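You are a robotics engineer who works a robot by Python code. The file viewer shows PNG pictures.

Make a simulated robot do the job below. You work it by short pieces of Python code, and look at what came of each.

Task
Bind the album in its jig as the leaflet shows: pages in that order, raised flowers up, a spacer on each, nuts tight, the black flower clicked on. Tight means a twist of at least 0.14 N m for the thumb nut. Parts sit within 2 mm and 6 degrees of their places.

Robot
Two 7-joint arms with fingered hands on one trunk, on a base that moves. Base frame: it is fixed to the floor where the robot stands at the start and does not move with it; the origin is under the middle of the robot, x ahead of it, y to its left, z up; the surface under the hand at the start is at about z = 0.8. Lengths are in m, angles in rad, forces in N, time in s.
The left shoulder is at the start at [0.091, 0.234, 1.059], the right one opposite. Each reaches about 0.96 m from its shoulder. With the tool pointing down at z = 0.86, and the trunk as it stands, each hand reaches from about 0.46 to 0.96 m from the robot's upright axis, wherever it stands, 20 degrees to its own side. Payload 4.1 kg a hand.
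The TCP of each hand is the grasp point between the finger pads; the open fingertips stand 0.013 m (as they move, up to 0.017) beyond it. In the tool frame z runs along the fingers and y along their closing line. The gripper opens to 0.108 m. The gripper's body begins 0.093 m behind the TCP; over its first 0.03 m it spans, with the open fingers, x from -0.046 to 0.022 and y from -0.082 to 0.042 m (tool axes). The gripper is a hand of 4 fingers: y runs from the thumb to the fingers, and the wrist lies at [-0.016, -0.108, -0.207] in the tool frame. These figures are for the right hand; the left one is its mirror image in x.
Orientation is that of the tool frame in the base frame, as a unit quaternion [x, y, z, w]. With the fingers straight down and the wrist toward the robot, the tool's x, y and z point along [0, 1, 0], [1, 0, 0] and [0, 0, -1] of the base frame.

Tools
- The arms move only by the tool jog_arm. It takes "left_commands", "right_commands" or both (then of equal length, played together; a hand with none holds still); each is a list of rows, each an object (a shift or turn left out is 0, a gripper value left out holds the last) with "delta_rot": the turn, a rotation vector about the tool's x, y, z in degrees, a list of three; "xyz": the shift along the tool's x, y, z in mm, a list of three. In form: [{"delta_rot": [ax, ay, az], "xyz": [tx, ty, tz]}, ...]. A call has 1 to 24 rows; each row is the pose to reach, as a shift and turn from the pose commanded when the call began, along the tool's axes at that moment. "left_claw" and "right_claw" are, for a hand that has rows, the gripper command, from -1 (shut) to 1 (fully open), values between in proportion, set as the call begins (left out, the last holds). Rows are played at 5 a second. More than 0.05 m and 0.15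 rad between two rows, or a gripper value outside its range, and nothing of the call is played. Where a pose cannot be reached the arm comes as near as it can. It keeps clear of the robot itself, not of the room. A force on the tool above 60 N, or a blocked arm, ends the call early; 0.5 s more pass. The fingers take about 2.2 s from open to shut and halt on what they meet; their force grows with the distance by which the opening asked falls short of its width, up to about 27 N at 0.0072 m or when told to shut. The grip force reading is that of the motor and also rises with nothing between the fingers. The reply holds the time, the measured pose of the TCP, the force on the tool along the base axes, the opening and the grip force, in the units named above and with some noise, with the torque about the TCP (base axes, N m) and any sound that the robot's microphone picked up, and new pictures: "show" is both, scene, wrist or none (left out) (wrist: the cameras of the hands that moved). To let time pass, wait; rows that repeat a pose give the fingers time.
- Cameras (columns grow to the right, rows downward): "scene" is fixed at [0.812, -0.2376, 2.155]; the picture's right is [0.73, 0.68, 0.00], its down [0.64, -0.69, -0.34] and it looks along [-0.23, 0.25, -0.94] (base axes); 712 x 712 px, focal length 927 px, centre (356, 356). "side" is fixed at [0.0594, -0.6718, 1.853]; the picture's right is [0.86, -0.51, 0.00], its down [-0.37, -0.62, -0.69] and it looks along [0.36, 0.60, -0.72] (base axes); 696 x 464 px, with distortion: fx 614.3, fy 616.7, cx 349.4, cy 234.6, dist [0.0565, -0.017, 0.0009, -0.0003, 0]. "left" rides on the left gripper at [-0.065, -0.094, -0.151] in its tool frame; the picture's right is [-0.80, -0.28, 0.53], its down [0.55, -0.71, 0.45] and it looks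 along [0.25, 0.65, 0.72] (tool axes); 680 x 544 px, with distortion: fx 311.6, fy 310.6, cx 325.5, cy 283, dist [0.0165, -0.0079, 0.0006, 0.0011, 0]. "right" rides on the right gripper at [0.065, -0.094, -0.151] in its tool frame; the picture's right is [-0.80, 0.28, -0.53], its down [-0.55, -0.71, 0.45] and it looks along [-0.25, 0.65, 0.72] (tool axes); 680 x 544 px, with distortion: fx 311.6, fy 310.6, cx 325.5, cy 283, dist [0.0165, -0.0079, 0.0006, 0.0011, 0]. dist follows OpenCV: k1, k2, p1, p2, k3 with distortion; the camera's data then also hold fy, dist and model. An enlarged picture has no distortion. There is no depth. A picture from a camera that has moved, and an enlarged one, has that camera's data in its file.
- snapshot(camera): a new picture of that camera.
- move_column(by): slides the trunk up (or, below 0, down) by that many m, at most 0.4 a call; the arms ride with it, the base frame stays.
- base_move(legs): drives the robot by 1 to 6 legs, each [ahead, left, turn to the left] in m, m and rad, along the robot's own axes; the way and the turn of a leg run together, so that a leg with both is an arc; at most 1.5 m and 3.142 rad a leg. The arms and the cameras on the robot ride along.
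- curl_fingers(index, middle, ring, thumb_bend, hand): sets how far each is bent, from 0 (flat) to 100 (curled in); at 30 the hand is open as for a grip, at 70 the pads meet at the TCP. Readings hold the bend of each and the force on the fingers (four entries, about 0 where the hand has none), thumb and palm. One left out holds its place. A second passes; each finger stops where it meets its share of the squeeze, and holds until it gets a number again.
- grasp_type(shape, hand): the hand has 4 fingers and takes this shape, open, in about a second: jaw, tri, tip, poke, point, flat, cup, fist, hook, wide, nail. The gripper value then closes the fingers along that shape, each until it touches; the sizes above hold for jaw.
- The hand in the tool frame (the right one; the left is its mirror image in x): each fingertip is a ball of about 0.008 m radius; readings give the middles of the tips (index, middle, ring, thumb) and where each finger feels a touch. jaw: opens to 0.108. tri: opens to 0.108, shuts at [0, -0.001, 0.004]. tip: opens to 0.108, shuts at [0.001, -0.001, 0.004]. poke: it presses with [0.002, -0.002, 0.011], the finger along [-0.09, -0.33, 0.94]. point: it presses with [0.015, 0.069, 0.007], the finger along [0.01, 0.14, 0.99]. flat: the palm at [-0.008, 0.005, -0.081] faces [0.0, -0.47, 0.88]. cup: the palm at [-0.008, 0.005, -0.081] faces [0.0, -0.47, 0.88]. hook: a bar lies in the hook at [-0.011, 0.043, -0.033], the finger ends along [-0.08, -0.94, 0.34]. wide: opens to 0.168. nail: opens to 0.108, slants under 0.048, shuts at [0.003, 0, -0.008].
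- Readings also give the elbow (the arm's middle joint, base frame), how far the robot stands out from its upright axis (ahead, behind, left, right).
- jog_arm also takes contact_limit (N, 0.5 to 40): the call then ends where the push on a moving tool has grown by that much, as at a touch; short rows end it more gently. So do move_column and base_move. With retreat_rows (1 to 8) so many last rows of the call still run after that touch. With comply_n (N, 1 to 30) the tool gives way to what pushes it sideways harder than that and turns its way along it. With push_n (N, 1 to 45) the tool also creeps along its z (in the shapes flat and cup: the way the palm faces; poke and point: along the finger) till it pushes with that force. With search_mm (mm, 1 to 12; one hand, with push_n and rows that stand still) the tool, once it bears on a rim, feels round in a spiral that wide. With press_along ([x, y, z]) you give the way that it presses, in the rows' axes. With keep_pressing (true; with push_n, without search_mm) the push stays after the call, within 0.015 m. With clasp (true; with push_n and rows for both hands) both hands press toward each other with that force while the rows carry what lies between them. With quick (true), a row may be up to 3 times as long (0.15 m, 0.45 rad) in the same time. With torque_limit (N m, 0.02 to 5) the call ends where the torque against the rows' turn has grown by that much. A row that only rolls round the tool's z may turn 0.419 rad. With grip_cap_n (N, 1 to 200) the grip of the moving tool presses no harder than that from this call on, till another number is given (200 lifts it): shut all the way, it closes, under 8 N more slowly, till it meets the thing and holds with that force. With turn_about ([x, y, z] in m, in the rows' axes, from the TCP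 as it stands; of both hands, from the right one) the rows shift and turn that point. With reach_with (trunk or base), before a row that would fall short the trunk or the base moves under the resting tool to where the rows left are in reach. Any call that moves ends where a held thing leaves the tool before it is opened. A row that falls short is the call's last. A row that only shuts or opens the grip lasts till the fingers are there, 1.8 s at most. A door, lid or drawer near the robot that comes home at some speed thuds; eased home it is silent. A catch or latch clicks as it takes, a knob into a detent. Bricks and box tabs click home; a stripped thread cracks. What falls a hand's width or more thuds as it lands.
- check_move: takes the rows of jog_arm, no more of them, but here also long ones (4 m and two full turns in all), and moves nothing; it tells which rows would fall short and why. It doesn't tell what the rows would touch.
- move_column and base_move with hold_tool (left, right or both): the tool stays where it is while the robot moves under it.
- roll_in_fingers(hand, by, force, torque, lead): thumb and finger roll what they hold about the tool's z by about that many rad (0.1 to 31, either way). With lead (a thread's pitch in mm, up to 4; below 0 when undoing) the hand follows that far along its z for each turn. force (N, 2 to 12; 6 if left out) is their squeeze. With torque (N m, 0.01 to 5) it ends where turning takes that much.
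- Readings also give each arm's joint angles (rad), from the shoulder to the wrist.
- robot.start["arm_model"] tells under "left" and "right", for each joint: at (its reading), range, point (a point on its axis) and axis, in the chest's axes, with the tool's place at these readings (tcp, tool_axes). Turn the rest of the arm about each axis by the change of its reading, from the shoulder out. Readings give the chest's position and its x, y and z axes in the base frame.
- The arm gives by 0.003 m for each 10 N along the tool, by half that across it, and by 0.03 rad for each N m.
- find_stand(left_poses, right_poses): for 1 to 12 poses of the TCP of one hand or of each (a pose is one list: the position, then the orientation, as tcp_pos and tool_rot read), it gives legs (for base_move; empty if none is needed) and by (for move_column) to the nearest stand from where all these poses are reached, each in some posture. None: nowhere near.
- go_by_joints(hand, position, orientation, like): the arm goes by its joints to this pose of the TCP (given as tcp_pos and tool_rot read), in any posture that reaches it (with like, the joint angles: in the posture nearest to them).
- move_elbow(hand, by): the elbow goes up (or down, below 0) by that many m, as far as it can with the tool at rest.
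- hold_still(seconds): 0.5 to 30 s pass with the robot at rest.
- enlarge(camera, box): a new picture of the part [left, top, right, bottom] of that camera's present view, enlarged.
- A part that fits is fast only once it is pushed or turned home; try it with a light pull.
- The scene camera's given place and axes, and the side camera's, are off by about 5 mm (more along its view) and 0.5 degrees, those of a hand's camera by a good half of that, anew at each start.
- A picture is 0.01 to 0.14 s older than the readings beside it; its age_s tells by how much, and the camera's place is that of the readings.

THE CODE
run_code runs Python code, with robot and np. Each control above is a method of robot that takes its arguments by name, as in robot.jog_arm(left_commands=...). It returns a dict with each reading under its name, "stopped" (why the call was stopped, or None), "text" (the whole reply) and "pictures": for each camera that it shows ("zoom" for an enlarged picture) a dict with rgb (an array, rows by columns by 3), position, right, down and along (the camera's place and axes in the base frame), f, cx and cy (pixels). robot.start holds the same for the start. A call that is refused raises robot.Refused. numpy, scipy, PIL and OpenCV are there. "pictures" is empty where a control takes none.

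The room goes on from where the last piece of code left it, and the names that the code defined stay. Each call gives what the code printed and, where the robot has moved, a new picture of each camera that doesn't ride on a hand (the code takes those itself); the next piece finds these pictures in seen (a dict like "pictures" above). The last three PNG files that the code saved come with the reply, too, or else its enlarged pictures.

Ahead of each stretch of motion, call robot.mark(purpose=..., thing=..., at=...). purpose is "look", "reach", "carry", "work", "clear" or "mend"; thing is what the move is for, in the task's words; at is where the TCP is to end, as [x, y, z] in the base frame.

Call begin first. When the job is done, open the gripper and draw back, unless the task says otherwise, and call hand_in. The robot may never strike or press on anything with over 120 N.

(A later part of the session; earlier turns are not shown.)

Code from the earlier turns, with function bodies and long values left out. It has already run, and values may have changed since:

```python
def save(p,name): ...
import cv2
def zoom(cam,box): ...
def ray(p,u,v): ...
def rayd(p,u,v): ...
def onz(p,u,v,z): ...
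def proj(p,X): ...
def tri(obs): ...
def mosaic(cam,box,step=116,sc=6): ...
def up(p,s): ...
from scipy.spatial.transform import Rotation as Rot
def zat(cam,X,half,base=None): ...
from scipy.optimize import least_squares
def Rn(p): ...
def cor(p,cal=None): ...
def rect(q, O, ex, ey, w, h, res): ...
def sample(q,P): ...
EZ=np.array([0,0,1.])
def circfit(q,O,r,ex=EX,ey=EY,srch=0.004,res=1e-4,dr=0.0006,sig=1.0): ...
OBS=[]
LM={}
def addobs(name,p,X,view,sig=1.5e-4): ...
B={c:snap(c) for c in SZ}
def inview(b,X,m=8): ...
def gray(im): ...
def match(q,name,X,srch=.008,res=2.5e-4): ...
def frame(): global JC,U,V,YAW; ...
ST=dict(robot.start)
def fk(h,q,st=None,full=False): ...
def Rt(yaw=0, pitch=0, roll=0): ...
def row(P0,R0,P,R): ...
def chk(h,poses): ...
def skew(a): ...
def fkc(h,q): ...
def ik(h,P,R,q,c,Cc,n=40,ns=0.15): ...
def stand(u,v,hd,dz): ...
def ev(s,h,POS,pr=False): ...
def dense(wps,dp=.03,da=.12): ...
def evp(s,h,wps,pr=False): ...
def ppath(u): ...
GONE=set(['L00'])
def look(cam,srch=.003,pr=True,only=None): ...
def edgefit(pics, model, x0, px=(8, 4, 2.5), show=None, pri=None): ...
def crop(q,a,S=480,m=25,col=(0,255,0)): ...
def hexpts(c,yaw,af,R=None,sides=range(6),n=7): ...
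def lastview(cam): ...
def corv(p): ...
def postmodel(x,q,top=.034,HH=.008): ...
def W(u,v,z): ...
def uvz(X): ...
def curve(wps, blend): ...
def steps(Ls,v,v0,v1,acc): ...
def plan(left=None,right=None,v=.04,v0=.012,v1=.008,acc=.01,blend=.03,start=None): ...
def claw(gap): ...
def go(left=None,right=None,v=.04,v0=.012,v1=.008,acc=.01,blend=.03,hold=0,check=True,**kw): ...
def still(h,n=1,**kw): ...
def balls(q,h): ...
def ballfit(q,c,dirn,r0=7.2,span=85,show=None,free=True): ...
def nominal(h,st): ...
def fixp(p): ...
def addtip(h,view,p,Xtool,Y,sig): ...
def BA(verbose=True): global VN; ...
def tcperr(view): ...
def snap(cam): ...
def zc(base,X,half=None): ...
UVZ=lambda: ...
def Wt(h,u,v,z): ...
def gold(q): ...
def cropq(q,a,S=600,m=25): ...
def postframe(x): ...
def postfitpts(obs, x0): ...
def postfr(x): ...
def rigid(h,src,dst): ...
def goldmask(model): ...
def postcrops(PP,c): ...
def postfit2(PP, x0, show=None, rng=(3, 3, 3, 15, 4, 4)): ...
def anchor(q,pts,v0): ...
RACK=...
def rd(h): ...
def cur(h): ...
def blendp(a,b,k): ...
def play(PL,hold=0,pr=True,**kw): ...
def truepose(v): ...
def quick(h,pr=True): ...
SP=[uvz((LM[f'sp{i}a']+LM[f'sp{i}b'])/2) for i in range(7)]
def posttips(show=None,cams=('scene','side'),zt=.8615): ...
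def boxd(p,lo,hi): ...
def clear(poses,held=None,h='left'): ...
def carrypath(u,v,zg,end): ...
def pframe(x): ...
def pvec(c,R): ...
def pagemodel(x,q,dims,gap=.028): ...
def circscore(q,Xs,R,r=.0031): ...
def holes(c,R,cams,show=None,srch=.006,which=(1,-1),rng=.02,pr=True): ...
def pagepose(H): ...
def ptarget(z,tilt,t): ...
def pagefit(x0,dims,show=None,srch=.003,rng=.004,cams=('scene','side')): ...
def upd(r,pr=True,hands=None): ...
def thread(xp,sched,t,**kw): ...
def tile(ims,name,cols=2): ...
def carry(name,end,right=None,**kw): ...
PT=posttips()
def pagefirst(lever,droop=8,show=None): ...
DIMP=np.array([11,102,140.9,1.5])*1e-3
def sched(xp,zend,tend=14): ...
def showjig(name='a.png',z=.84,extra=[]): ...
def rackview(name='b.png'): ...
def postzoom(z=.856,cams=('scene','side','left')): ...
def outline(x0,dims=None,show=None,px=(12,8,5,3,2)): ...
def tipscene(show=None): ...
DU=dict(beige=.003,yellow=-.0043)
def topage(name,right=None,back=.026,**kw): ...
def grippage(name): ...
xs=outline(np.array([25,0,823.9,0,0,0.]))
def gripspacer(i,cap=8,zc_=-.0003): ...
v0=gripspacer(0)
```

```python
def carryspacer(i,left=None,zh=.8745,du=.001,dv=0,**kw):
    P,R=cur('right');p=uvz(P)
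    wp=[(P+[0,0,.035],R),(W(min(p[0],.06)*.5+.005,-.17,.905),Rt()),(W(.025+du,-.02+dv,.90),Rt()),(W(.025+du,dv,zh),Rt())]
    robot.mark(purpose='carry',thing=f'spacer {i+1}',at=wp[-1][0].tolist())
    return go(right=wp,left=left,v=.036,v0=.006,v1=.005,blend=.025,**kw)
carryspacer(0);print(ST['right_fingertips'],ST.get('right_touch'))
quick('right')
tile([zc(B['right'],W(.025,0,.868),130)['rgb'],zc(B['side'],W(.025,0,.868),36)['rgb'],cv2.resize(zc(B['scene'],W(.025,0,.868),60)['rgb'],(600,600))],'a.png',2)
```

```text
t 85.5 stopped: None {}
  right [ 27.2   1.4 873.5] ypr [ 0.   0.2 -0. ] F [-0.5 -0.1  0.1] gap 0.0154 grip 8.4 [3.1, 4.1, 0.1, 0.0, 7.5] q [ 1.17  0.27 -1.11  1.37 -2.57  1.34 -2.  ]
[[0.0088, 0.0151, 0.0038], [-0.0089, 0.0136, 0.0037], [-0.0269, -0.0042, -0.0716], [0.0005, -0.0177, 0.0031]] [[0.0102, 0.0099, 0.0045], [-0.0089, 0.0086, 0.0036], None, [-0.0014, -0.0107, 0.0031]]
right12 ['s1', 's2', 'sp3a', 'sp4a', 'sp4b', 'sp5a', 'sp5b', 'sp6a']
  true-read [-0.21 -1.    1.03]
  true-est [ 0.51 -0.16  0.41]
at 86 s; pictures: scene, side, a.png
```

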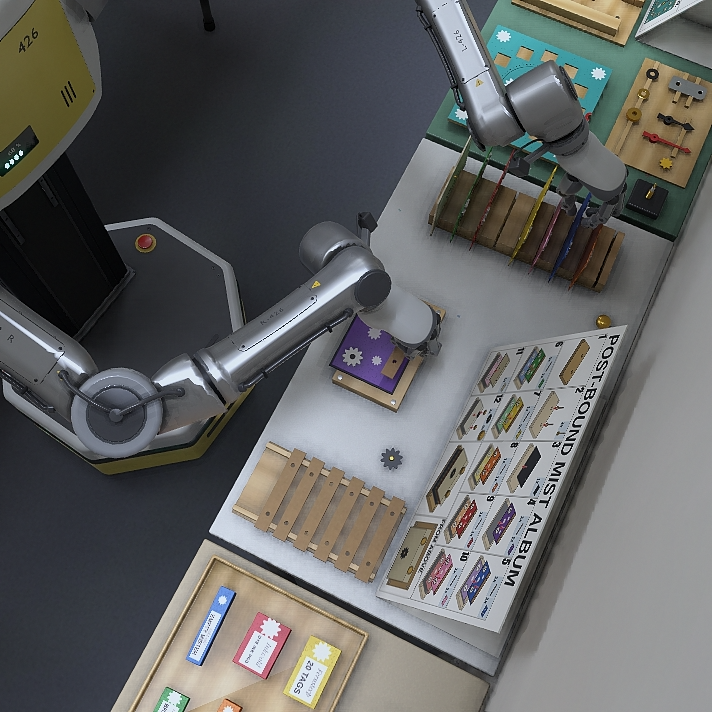

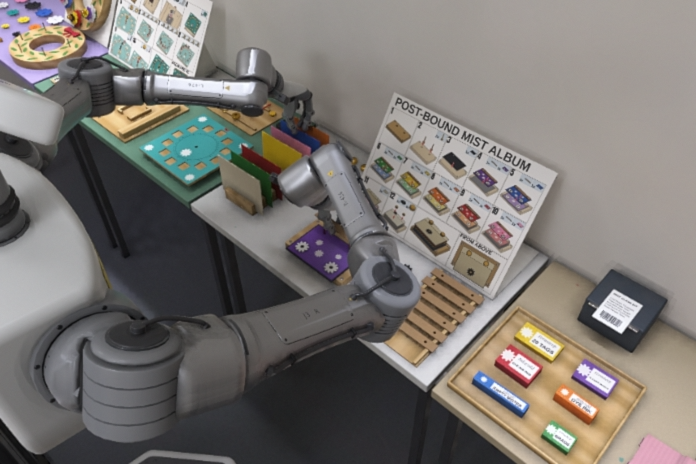

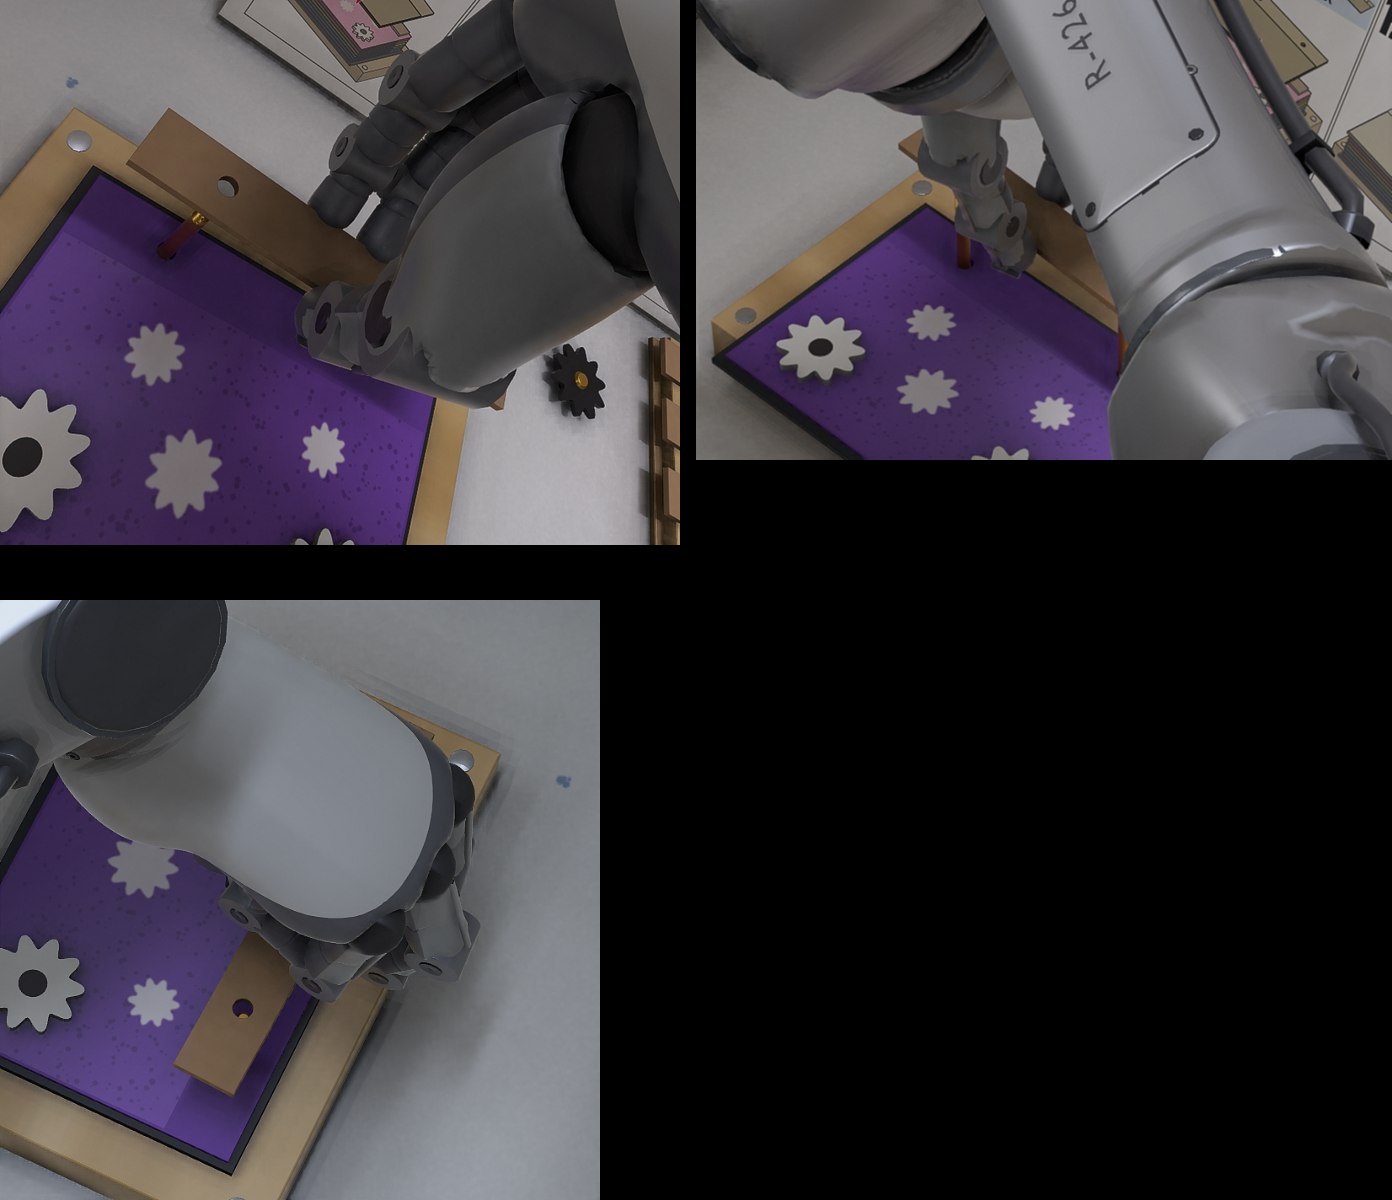

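```python
SPT=.003
def spmodel(x,q,rim=True):
    c,R=pframe(x);P=[];Tn=[];sg=1 if q['cam']=='right' else -1;e=R.T@(q['position']-c);L=.065;w=.010
    if rim:
        for a in np.linspace(0,6.283,28,endpoint=False):P.append([.0031*np.cos(a),sg*.04+.0031*np.sin(a),0]);Tn.append([-np.sin(a),np.cos(a),0])
    for s in np.linspace(.018 if sg>0 else .028,L-.002,18):
        for k in(1,-1):
            P.append([k*w,sg*s,-SPT*(e[0]*k>w)]);Tn.append([0,1,0])
    for s in np.linspace(-.008,.008,10):P.append([s,sg*L,-SPT*(e[1]*sg>L)]);Tn.append([1,0,0])
    return c+np.array(P)@R.T,np.array(Tn)@R.T
def spfit(x0,show=None,find=True,px=(7,4,2.5,2)):
    x0=np.array(x0,float);c,R=pframe(x0)
    pics=[corv(zc(B['right'],c+.04*R[:,1],75)),cor(zc(B['scene'],c-.045*R[:,1]))]
    if find:
        Y=[];
        for q,sg in zip(pics,(1,-1)):
            y,r,e,v=circfit(q,c+sg*.04*R[:,1],.0031,ex=R[:,0],ey=R[:,1],srch=.005);Y.append(proj(q,y))
        def f(x):
            c,R=pframe(x);return np.r_[np.concatenate([(proj(q,c+sg*.04*R[:,1])-y)/.5 for q,sg,y in zip(pics,(1,-1),Y)]),(x-x0)/[3,3,2,3,3,1]]
        x0=least_squares(f,x0).x
    x,e=edgefit(pics,lambda x,q:spmodel(x,q,find),x0,px=px,show=show,pri=[1,1,1,1,3,1]);print('  spacer',np.round(x0,2),np.round(x,2),round(e,2));return x
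def tipright(show=None):
    # left post as the hand camera sees it, against where the scene camera puts it
    X=W(*PT['L']);q=corv(zc(B['right'],X))
    def m(x,q):
        c=X+1e-3*(x[0]*U+x[1]*V);d=q['position']-c;d[2]=0;d/=np.linalg.norm(d);s=np.cross(EZ,d)
        return np.array([c+z*EZ+sg*s*.0025 for z in np.linspace(-.025,-.009,8) for sg in(-1,1)]),np.tile(EZ,(16,1))
    x,e=edgefit([q],m,[0,0],px=(6,4,2),show=show,pri=[2,2]);print('  left post in hand view',np.round(x,2))
vis=[];p=uvz(cur('right')[0])*1e3
xs=spfit([p[0]-1,p[1],p[2]-3.7,0,0,0],vis);tipright(vis);tile(vis,'a.png',3)
PT={'L':np.array([.02504,.04019,.8625]),'R':np.array([.02527,-.03995,.8625])}
```

```text
spacer [ 26.7    0.01 870.92  -2.86   0.01   0.15] [ 26.42   0.14 871.17  -2.53   0.55   0.91] 0.18
  left post in hand view [1.5  0.01]
at 86 s; pictures: a.png
```

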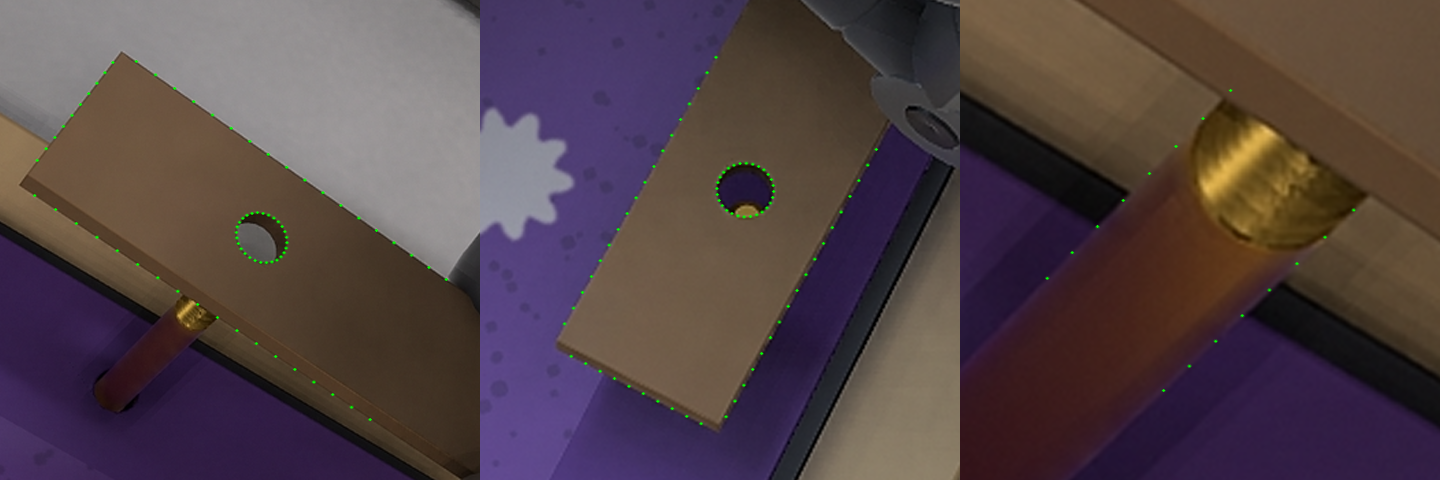

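```python
def starget(z):
    x=ptarget(z,0,0);return x
def lowerspacer(xs,zs,keep_pitch=True,**kw):
    out=[]
    for z in zs:
        t=starget(z)
        if keep_pitch and abs(xs[4])<2:t[4]=xs[4]
        out.append(rigid('right',pframe(xs),pframe(t)))
    return play({'right':out},**kw)
robot.mark(purpose='carry',thing='spacer 1 onto the posts',at=W(.025,0,.837).tolist())
lowerspacer(xs,[869.5,867.5,865.5,863,860.5],contact_limit=2.5)
quick('right');vis=[]
xs=spfit(starget(860.5),vis,find=False,px=(8,5,3,2));print(xs-starget(860.5));tile(vis,'a.png',2)
```

```text
t 87.0 stopped: None {}
  right [ 26.7   0.6 862.2] ypr [ 2.5  0.1 -1.1] F [-0.  -0.8 -0.8] gap 0.0154 grip 8.1 [3.2, 4.1, 0.1, 0.0, 7.4] q [ 1.16  0.27 -1.13  1.35 -2.57  1.3  -2.04]
right13 ['s1', 's2', 'sp3a', 'sp4a', 'sp4b', 'sp5a', 'sp5b', 'sp6a']
  true-read [-0.64 -0.07  1.22]
  true-est [ 0.27  0.07 -0.23]
  spacer [ 25.16   0.12 860.5    0.16   0.     0.  ] [ 25.42   0.21 860.25  -0.03   1.03   0.08] 0.11
[ 0.2677  0.0934 -0.2458 -0.1991  1.0314  0.0842]
at 87 s; pictures: scene, side, a.png
```

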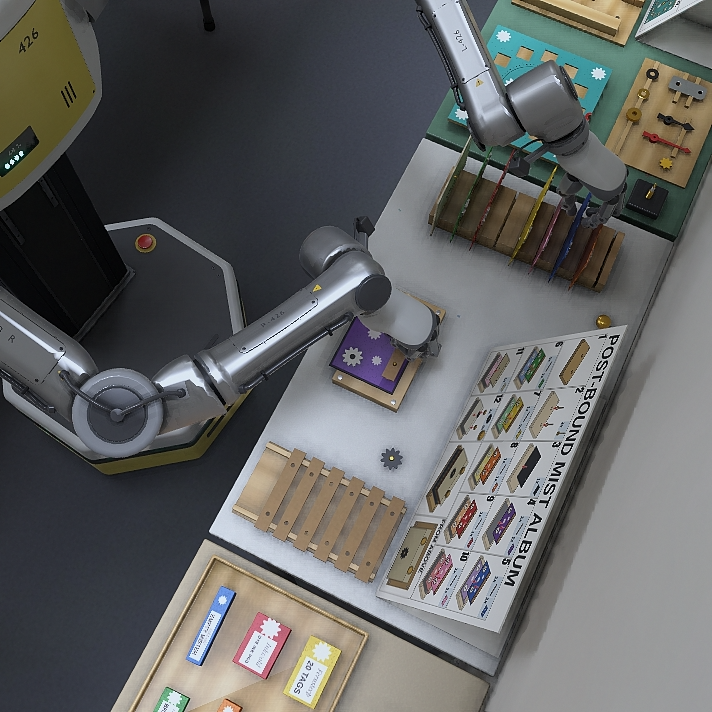

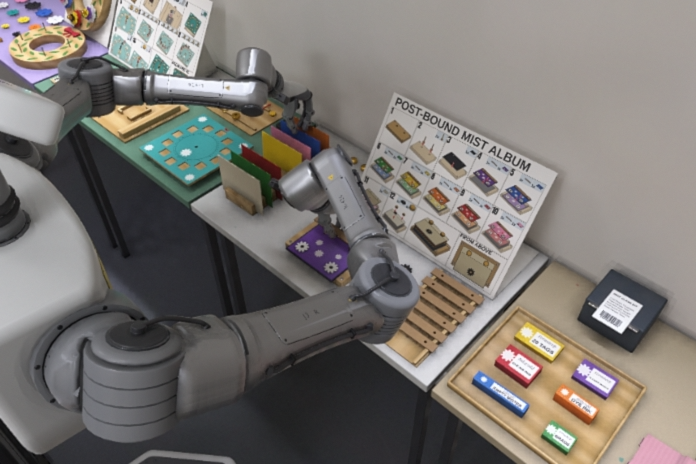

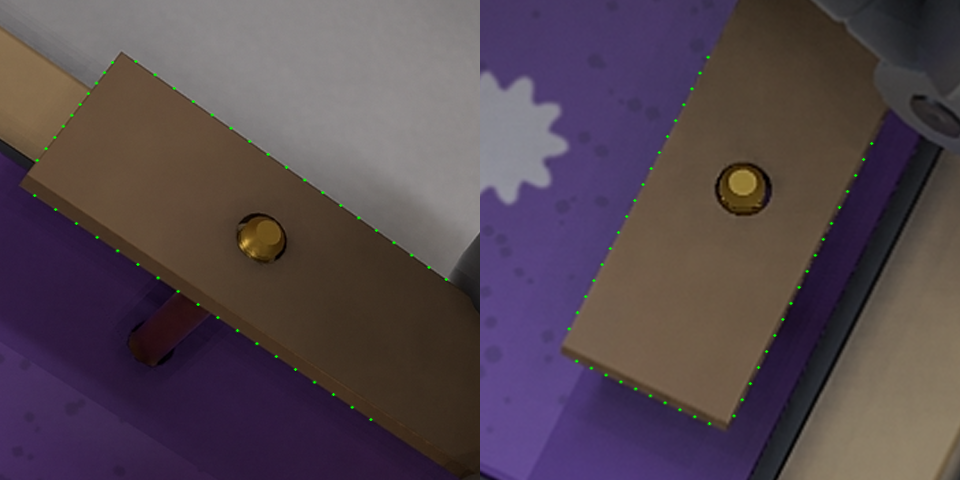

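```python
r=lowerspacer(xs,[859,857,855,852,847,842,837.5,834],contact_limit=2.5)
assert not r['stopped']
quick('right',False);vis=[]
xs=spfit(starget(834),vis,find=False,px=(8,5,3,2));assert abs(xs[2]-834)<1.5
robot.mark(purpose='clear',thing='spacer 1',at=W(.025,0,.89).tolist())
still('right',1,right_claw=claw(.0235));print(ST['right_fingertips'],ST.get('right_touch'))
quick('right',False)
xs=spfit(starget(826.9),vis,find=False,px=(8,5,3,2));tile(vis,'a.png',4)
```

```text
t 89.1 stopped: None {}
  right [ 25.5   0.4 837.1] ypr [ 2.5  0.1 -1.1] F [0.2 0.1 0.6] gap 0.0153 grip 7.9 [3.1, 4.3, 0.1, 0.0, 8.2] q [ 1.14  0.26 -1.15  1.32 -2.59  1.26 -2.02]
  spacer [ 25.16   0.12 834.     0.16   0.     0.  ] [ 24.86   0.11 835.35  -0.05  -1.7   -1.66] 0.35
t 90.6 stopped: None {'right_mean force': [0.1, 0.34, 0.83]}
  right [ 25.6   0.3 836.9] ypr [ 2.5  0.1 -1.1] F [ 0.2 -0.2  0.2] gap 0.0233 grip 0.1 [0.1, 0.0, 0.1, 0.1, 0.5] q [ 1.14  0.26 -1.15  1.32 -2.59  1.26 -2.02]
[[0.0087, 0.0177, 0.0043], [-0.0091, 0.0181, 0.0057], [-0.0269, -0.0042, -0.0716], [-0.0011, -0.0217, 0.0027]] [None, None, None, [0.0034, -0.0262, 0.0127]]
  spacer [ 25.16   0.12 826.9    0.16   0.     0.  ] [ 25.1   -0.48 828.25  -0.19   9.27  -0.26] 0.22
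at 91 s; pictures: scene, side, a.png
```

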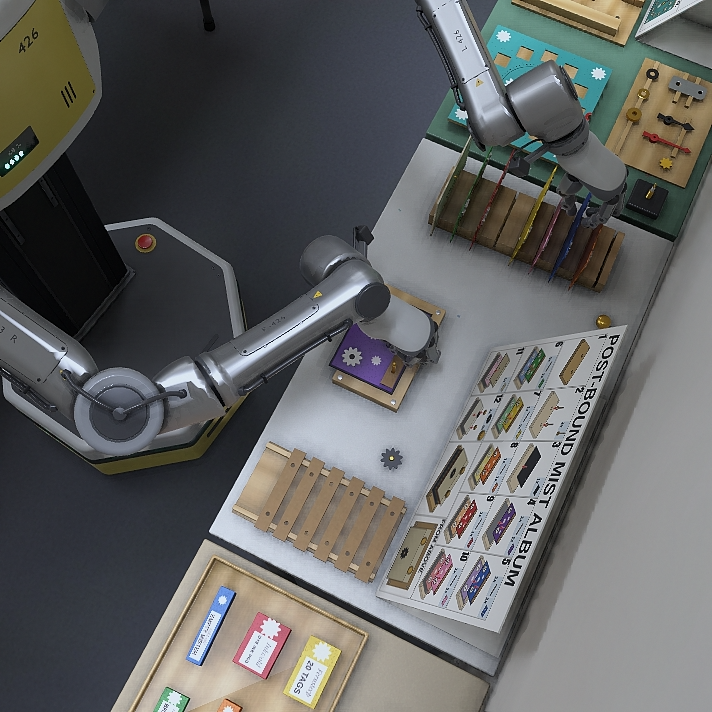

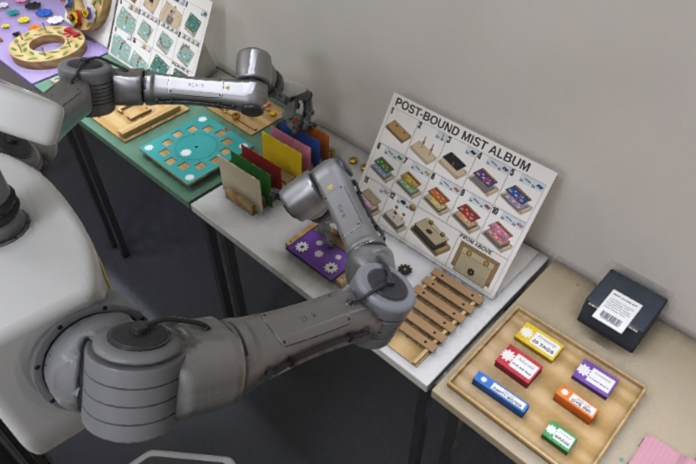

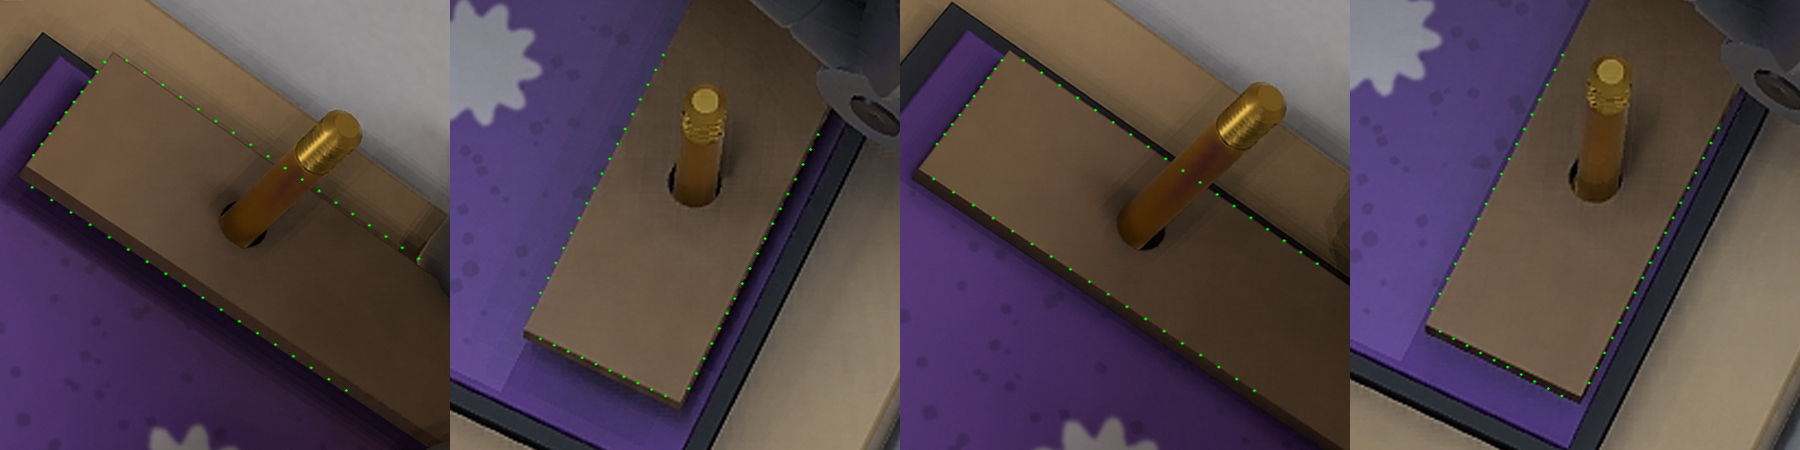

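```python
SPY={}
def measure_sp(i):
    Y=[]
    for s in'ab':
        k=f'sp{i}{s}';q=cor(zc(B['scene'],LM[k]));y,r,e,v=circfit(q,LM[k],.0031,srch=.005);assert abs(r-.0031)<2e-4 and e<5e-5,(r,e)
        d=np.linalg.norm(y-LM[k]);Y.append(y)
        if d>1.5e-4:
            OBS[:]=[o for o in OBS if o[0]!=k];LM[k]=y
    SP[i]=uvz((Y[0]+Y[1])/2);d=UVZ()@(Y[0]-Y[1]);SPY[i]=-np.degrees(np.arctan2(d[0],d[1]));print('  spacer',i,np.round(SP[i]*1e3,2),'yaw',round(SPY[i],2))
def tospacer(i):
    P,R=cur('right');u,v,z=SP[i]
    return [(W(*(uvz(P)[:2]),.895),R),(W(min(u,.05)*.6+.01,-.17,.905),Rt()),(W(u-.002,v+.015,.885),Rt()),(W(u-.002,v,.846),Rt())]
def pagemeasure(dims=None,lever=.0825,show=None):
    dims=DIMP if dims is None else dims
    x0=pagefirst(lever);return pagefit(x0,dims,show,srch=.002,rng=.003)
measure_sp(1);measure_sp(2)
grippage('blue')
carry('blue',(W(-.060,0,.884),Rt(0,90)),right=tospacer(1))
vis=[];xp=pagemeasure(show=vis);tile([cv2.resize(v,(300,300)) for v in vis],'a.png',6)
```

```text
spacer 1 [ -46.64 -275.03  815.02] yaw 0.5
  spacer 2 [ -15.85 -275.06  815.01] yaw 0.03
t 92.1 stopped: None {}
  left [180.1 282.1 904.5] ypr [ 1.3 -0.2  0. ] F [-0.  -1.1 -0.7] gap 0.0104 grip 0.0 [0.0, 0.1, 0.0, 0.0, 0.0] q [ 0.87  1.06 -1.02  1.51  0.8  -0.96  0.96]
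t 93.7 stopped: None {'left_mean force': [0.05, 0.0, 0.15]}
  left [180.6 282.4 904.7] ypr [ 1.3 -0.2  0. ] F [-1.1  0.7  0.9] gap 0.0002 grip 14.7 [7.1, 6.5, 0.0, 0.0, 13.3] q [ 0.87  1.06 -1.02  1.51  0.8  -0.96  0.96]
[[-0.01, 0.0059, 0.0046], [0.01, 0.0055, 0.0038], [0.0268, -0.0057, -0.0664], [-0.0003, -0.0057, 0.0036]] [[-0.0104, 0.0012, 0.0042], [0.0098, 0.0015, 0.0047], None, [-0.0009, -0.0006, 0.0031]]
  clear {'orange': (0.017, 0), 'yellow': (0.013, 34), 'pink': (0.01, 0), 'table': (0.006, 0)}
t 99.4 stopped: None {}
  left [-60.7   0.9 882.4] ypr [-0.1 89.7 -0. ] F [-0.1  0.7 -0.5] gap 0.0002 grip 14.7 [6.7, 5.8, 0.0, 0.0, 12.8] q [ 0.46  0.47 -1.39  1.34 -1.63 -1.71  2.17]
  right [ -46.8 -274.1  845.6] ypr [0.3 0.  0.2] F [-0.1 -0.1 -0.1] gap 0.0237 grip 0.0 [0.1, 0.0, 0.0, 0.1, 0.0] q [ 0.89  0.93 -1.07  1.82 -2.47  1.1  -2.11]
  hole [ 25.84  38.7  874.14] res [0.06 0.06] [[6.17, 0.02], [6.04, 0.05]]
  hole [ 24.38 -41.09 876.46] res [0.11 0.11] [[6.18, 0.02], [5.9, 0.08]]
  page [ 25.11  -1.19 875.3   -1.2    5.27  -1.67] [ 25.07  -1.17 875.37  -1.26   6.4   -1.89] pitch 79.84 res 0.2
at 99 s; pictures: scene, side, a.png
```

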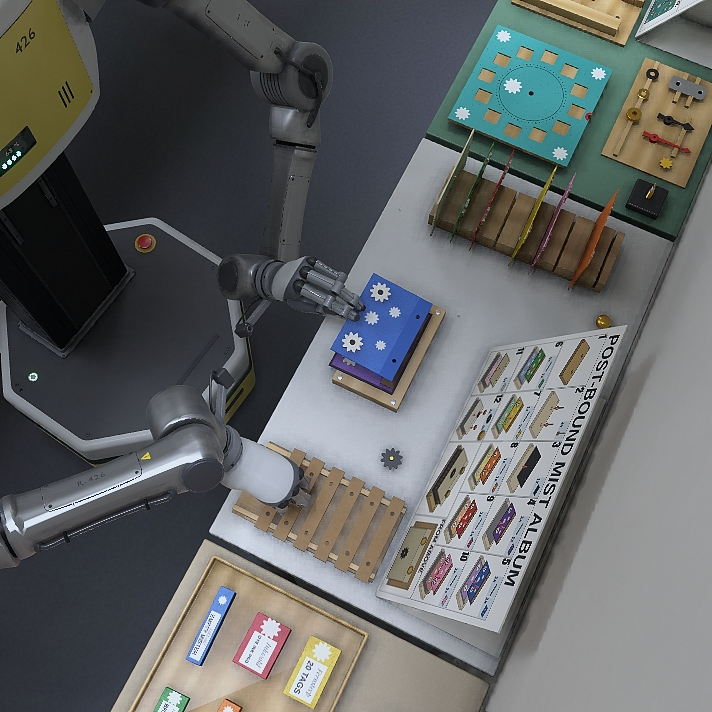

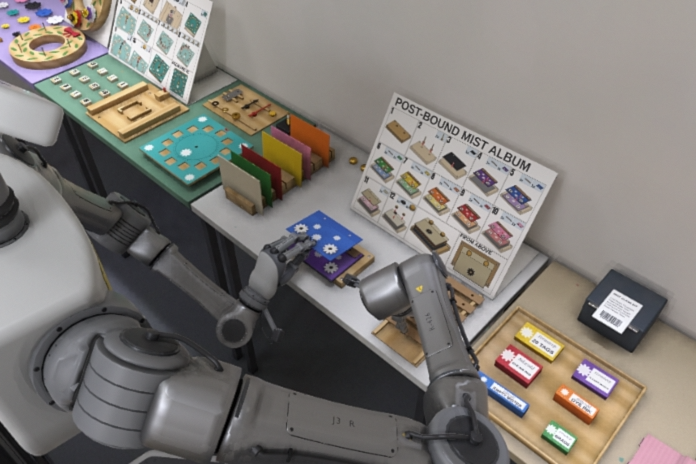

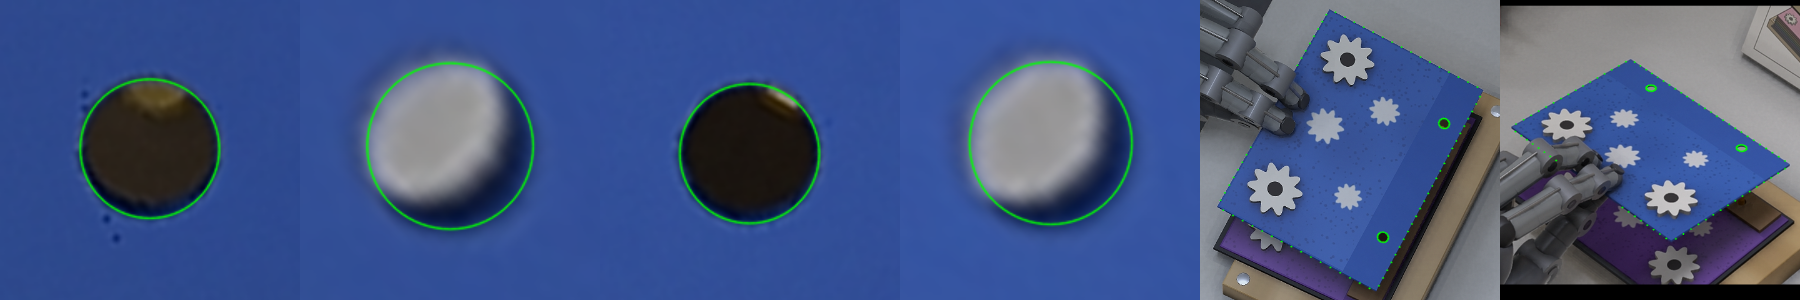

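```python
def threadA(name,xp,dims,z1=859.7):
    robot.mark(purpose='carry',thing=name+' onto the posts',at=W(-.06,0,.87).tolist())
    tl=float(np.clip(xp[4],6.5,9));zs=[z for z in(872,868,865,862.3) if z<xp[2]-1.5]+[z1]
    if xp[2]<869:zs=[max(xp[2],866)]+zs
    r=thread(xp,[(z,tl) for z in zs],dims[3],contact_limit=3);assert not r['stopped']
    return checkA(ptarget(z1,tl,dims[3]),dims)
def checkA(x0,dims):
    global PT
    vis=[];PT=tipscene(vis);x=outline(x0,dims,vis,px=(6,4,3,2));print('  off target',np.round(x-ptarget(x0[2],x[4],dims[3]),2))
    tile([cv2.resize(v,(400,400)) for v in vis],'b.png',4);return x
def threadB(xp,dims,zend,tend=14):
    t0=xp[4];zs=[z for z in(858.3,856.5,854.5,851.5,848,844,840) if zend+1.2<z<xp[2]-.5]+[zend]
    zt=min(854.5,zend+4)
    sc=[(z,t0+(tend-t0)*float(np.clip((zt-z)/(zt-zend),0,1))) for z in zs]
    r=thread(xp,sc,dims[3],contact_limit=3);assert not r['stopped']
    x=outline(ptarget(zend,tend,dims[3]),dims,px=(6,4,3,2));showjig(z=zend*1e-3);return x
xp=threadA('blue page',xp,DIMP)
```

```text
end TCP [-60.0922  -0.4316 867.8116] {'table': (0.017, 4)}
t 100.9 stopped: None {}
  left [-61.6   0.2 869.1] ypr [ 1.  90.   1.7] F [ 0.1 -0.5  0.4] gap 0.0002 grip 15.2 [7.6, 5.6, 0.1, 0.1, 13.1] q [ 0.45  0.44 -1.39  1.28 -1.64 -1.72  2.17]
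  tip L [ 24.85  40.73 862.5 ] 3.01 0.02  tip R [ 25.29 -39.58 862.5 ] 3.01 0.02
  outline [ 25.96   1.55 863.15   0.78   5.23  -0.68] 0.16
  off target [ 0.82  0.98  3.45  0.47  0.   -0.68]
at 101 s; pictures: scene, side, b.png
```

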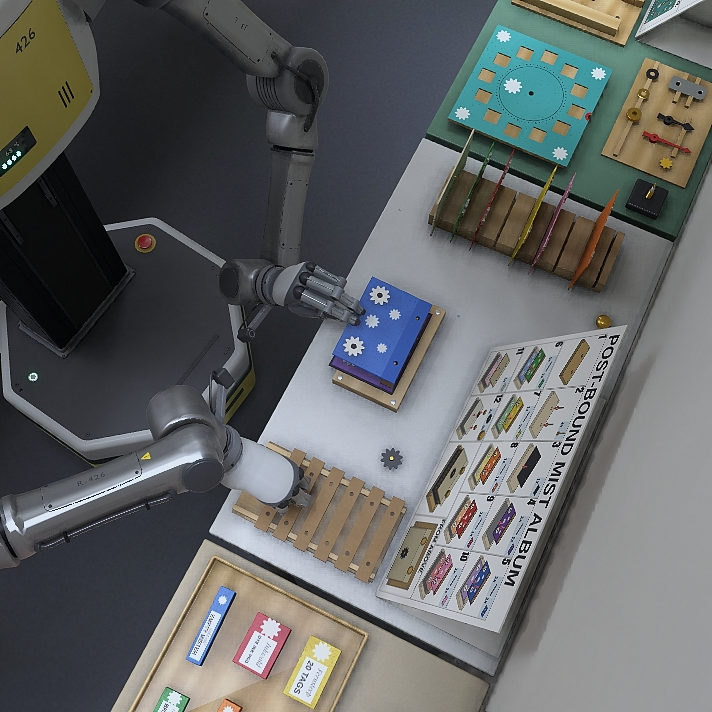

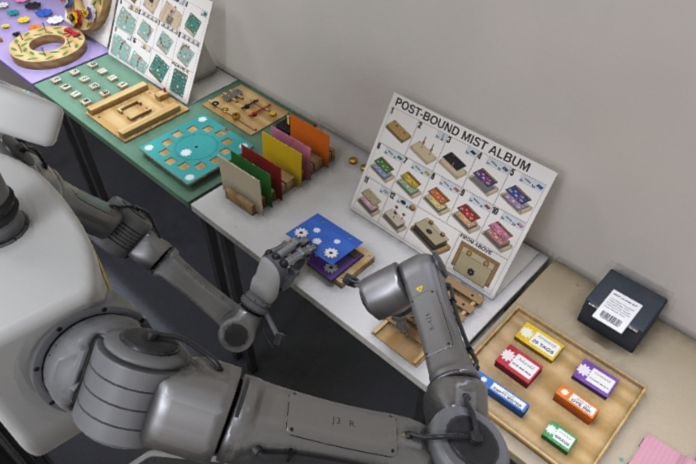

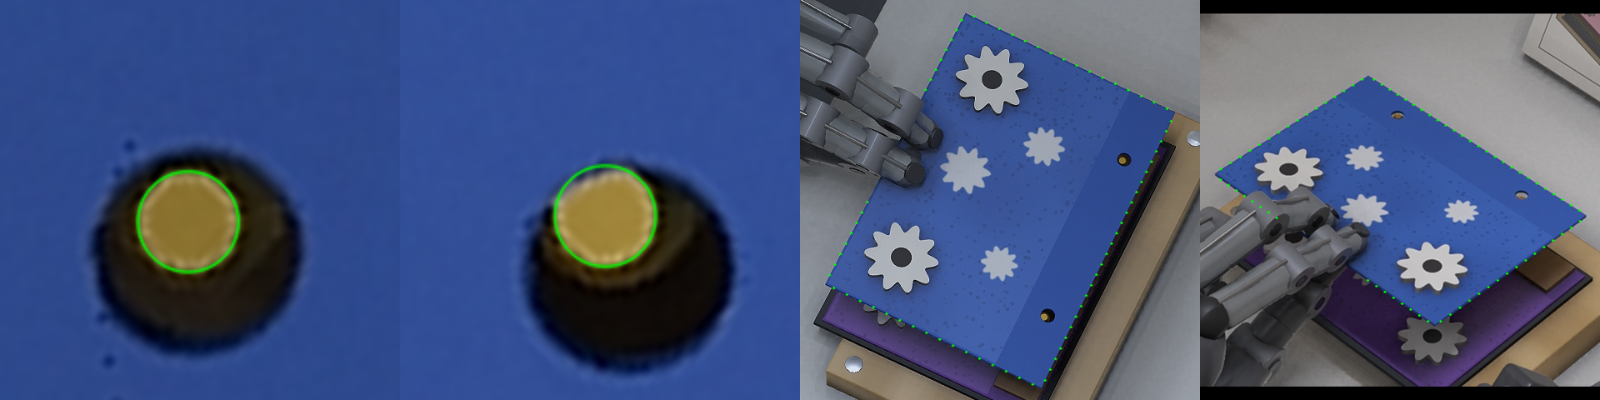

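```python
def lateral(xp,dims,dz=0,gain=1.):
    t=ptarget(xp[2]+dz,xp[4],dims[3]);t[5]=xp[5];t[:2]=xp[:2]+gain*(t[:2]-xp[:2]);t[3]=xp[3]+gain*(t[3]-xp[3])
    play({'left':[rigid('left',pframe(xp),pframe(t))]});return t
t=lateral(xp,DIMP);t[2]=861
xp=checkA(t,DIMP)
```

```text
t 101.6 stopped: None {}
  left [-59.9  -0.4 867.9] ypr [ 0.7 89.9  1.8] F [0.5 0.6 0.1] gap 0.0002 grip 15.6 [7.5, 5.7, 0.0, 0.0, 13.2] q [ 0.45  0.45 -1.39  1.28 -1.64 -1.71  2.17]
  tip L [ 24.81  40.15 862.5 ] 3.02 0.02  tip R [ 24.85 -39.94 862.5 ] 3.0 0.02
  outline [ 25.34   0.95 862.81   0.74   4.92  -0.85] 0.19
  off target [ 0.45  0.85  1.81  0.71  0.   -0.85]
at 102 s; pictures: scene, side, b.png
```

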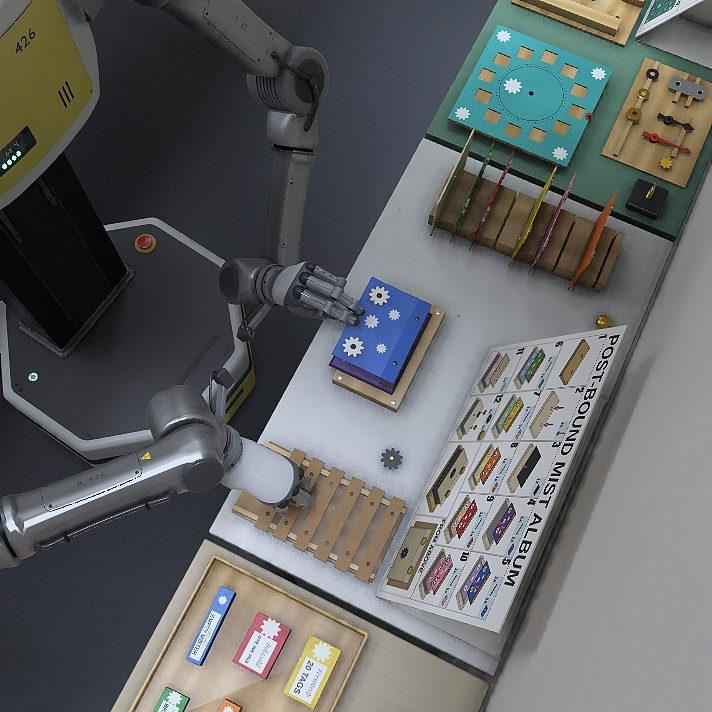

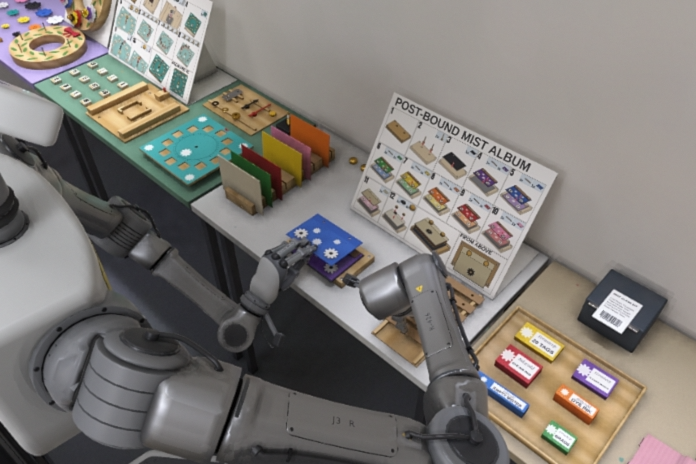

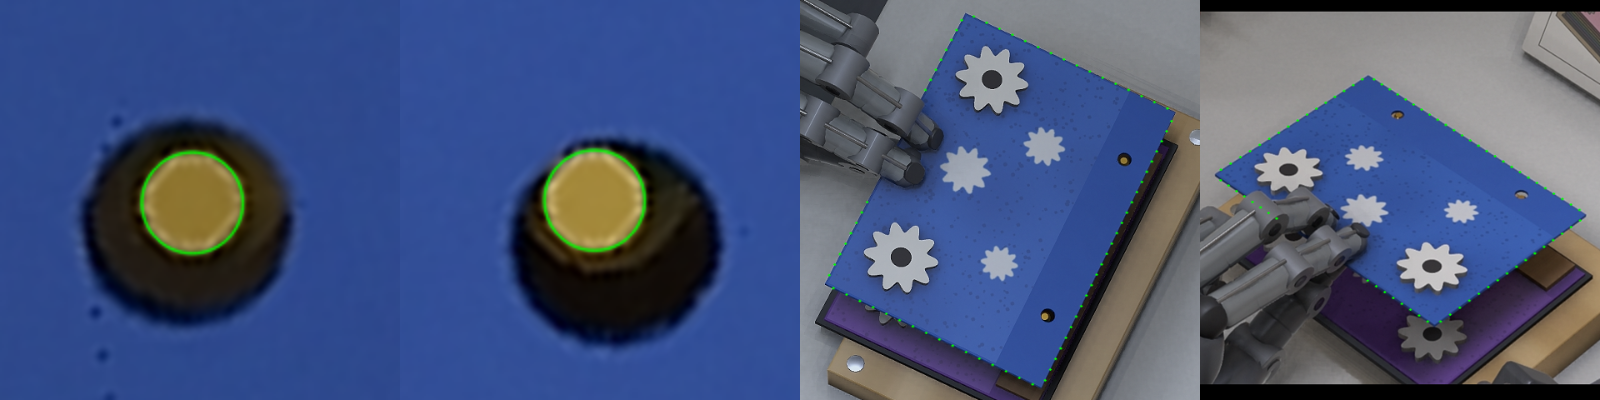

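```python
t=lateral(xp,DIMP);t[2]=861
xp=checkA(t,DIMP)
```

```text
t 102.3 stopped: None {}
  left [-61.3  -0.7 867. ] ypr [ 0.2 89.8  1.8] F [ 0.  -1.8 -0.4] gap 0.0002 grip 14.7 [6.9, 5.2, 0.0, 0.1, 12.4] q [ 0.45  0.45 -1.39  1.28 -1.64 -1.71  2.18]
  tip L [ 24.41  39.97 862.5 ] 3.01 0.01  tip R [ 24.66 -39.92 862.5 ] 2.99 0.01
  outline [ 23.95  -0.42 859.48   0.14   7.17  -0.25] 0.16
  off target [-0.68 -0.44 -1.52 -0.04  0.   -0.25]
at 102 s; pictures: scene, side, b.png
```

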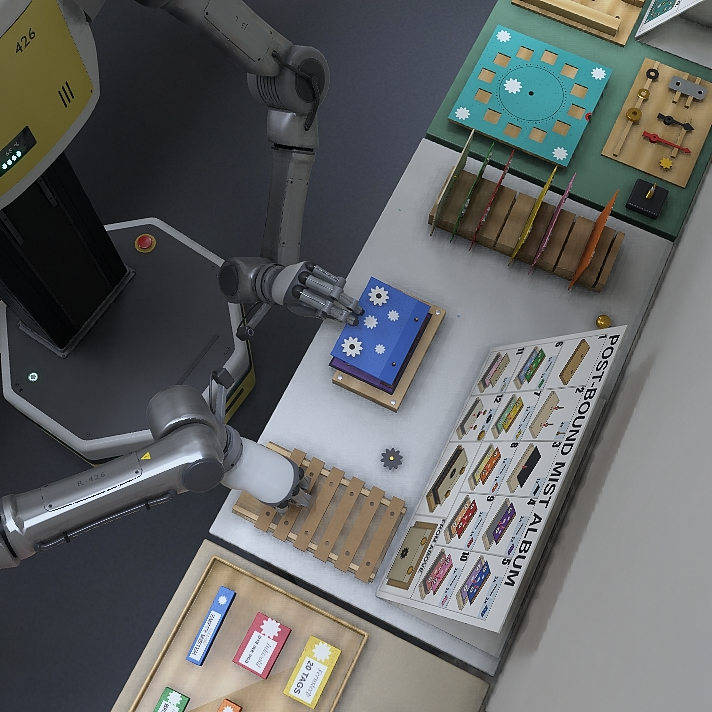

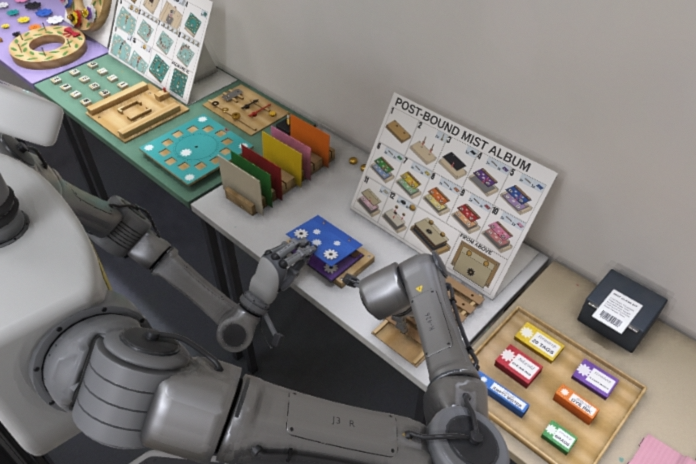

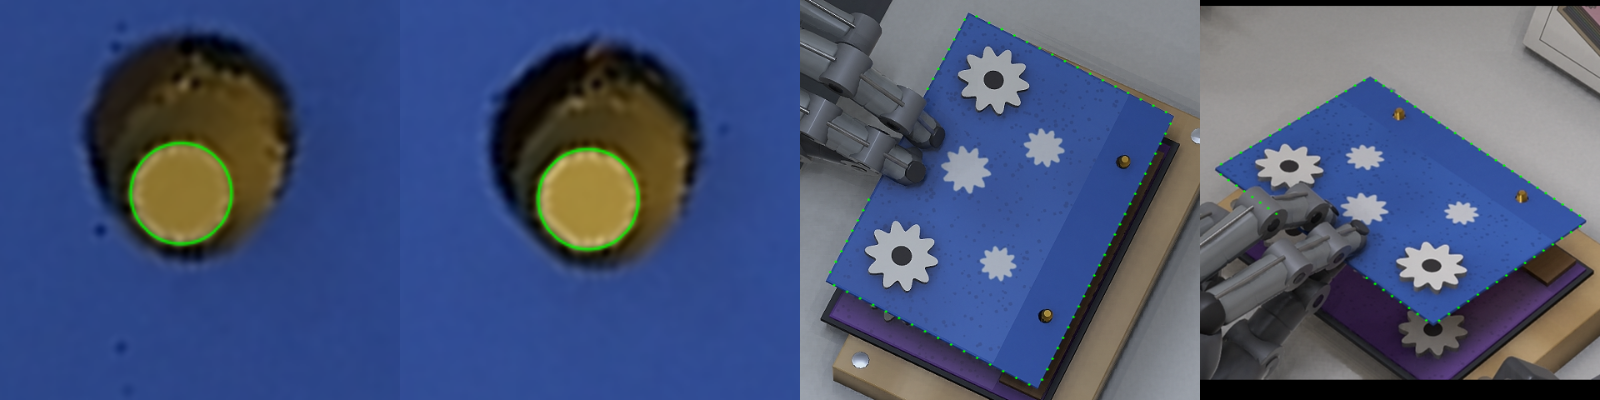

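```python
PT={'L':np.array([.02485,.04010,.8625]),'R':np.array([.02485,-.03995,.8625])}
def threadB(xp,dims,zend,tend=14):
    t0=xp[4];zs=[xp[2]-.3]+[z for z in(858,856.5,854.5,851.5,848,844,840) if zend+1.2<z<xp[2]-1]+[zend]
    zt=min(854.5,zend+14)
    sc=[(z,t0+(tend-t0)*float(np.clip((zt-z)/(zt-zend),0,1))) for z in zs]
    r=thread(xp,sc,dims[3],contact_limit=3);assert not r['stopped']
    showjig(z=zend*1e-3);x=outline(ptarget(zend,tend,dims[3]),dims,px=(6,4,3,2));return x
xp=threadB(xp,DIMP,833.5)
```

```text
end TCP [-58.7283   0.2802 851.9432] {'table': (0.005, 6)}
t 104.6 stopped: None {}
  left [-58.9   0.2 853.4] ypr [-0.6 83.2  2.1] F [ 0.6  0.  -0.3] gap 0.0002 grip 14.9 [7.5, 5.2, 0.1, 0.0, 12.8] q [ 0.43  0.47 -1.39  1.34 -1.57 -1.64  2.15]
  outline [ 25.17   0.25 833.41  -0.14  14.07   0.28] 0.17
at 105 s; pictures: scene, side, a.png
```

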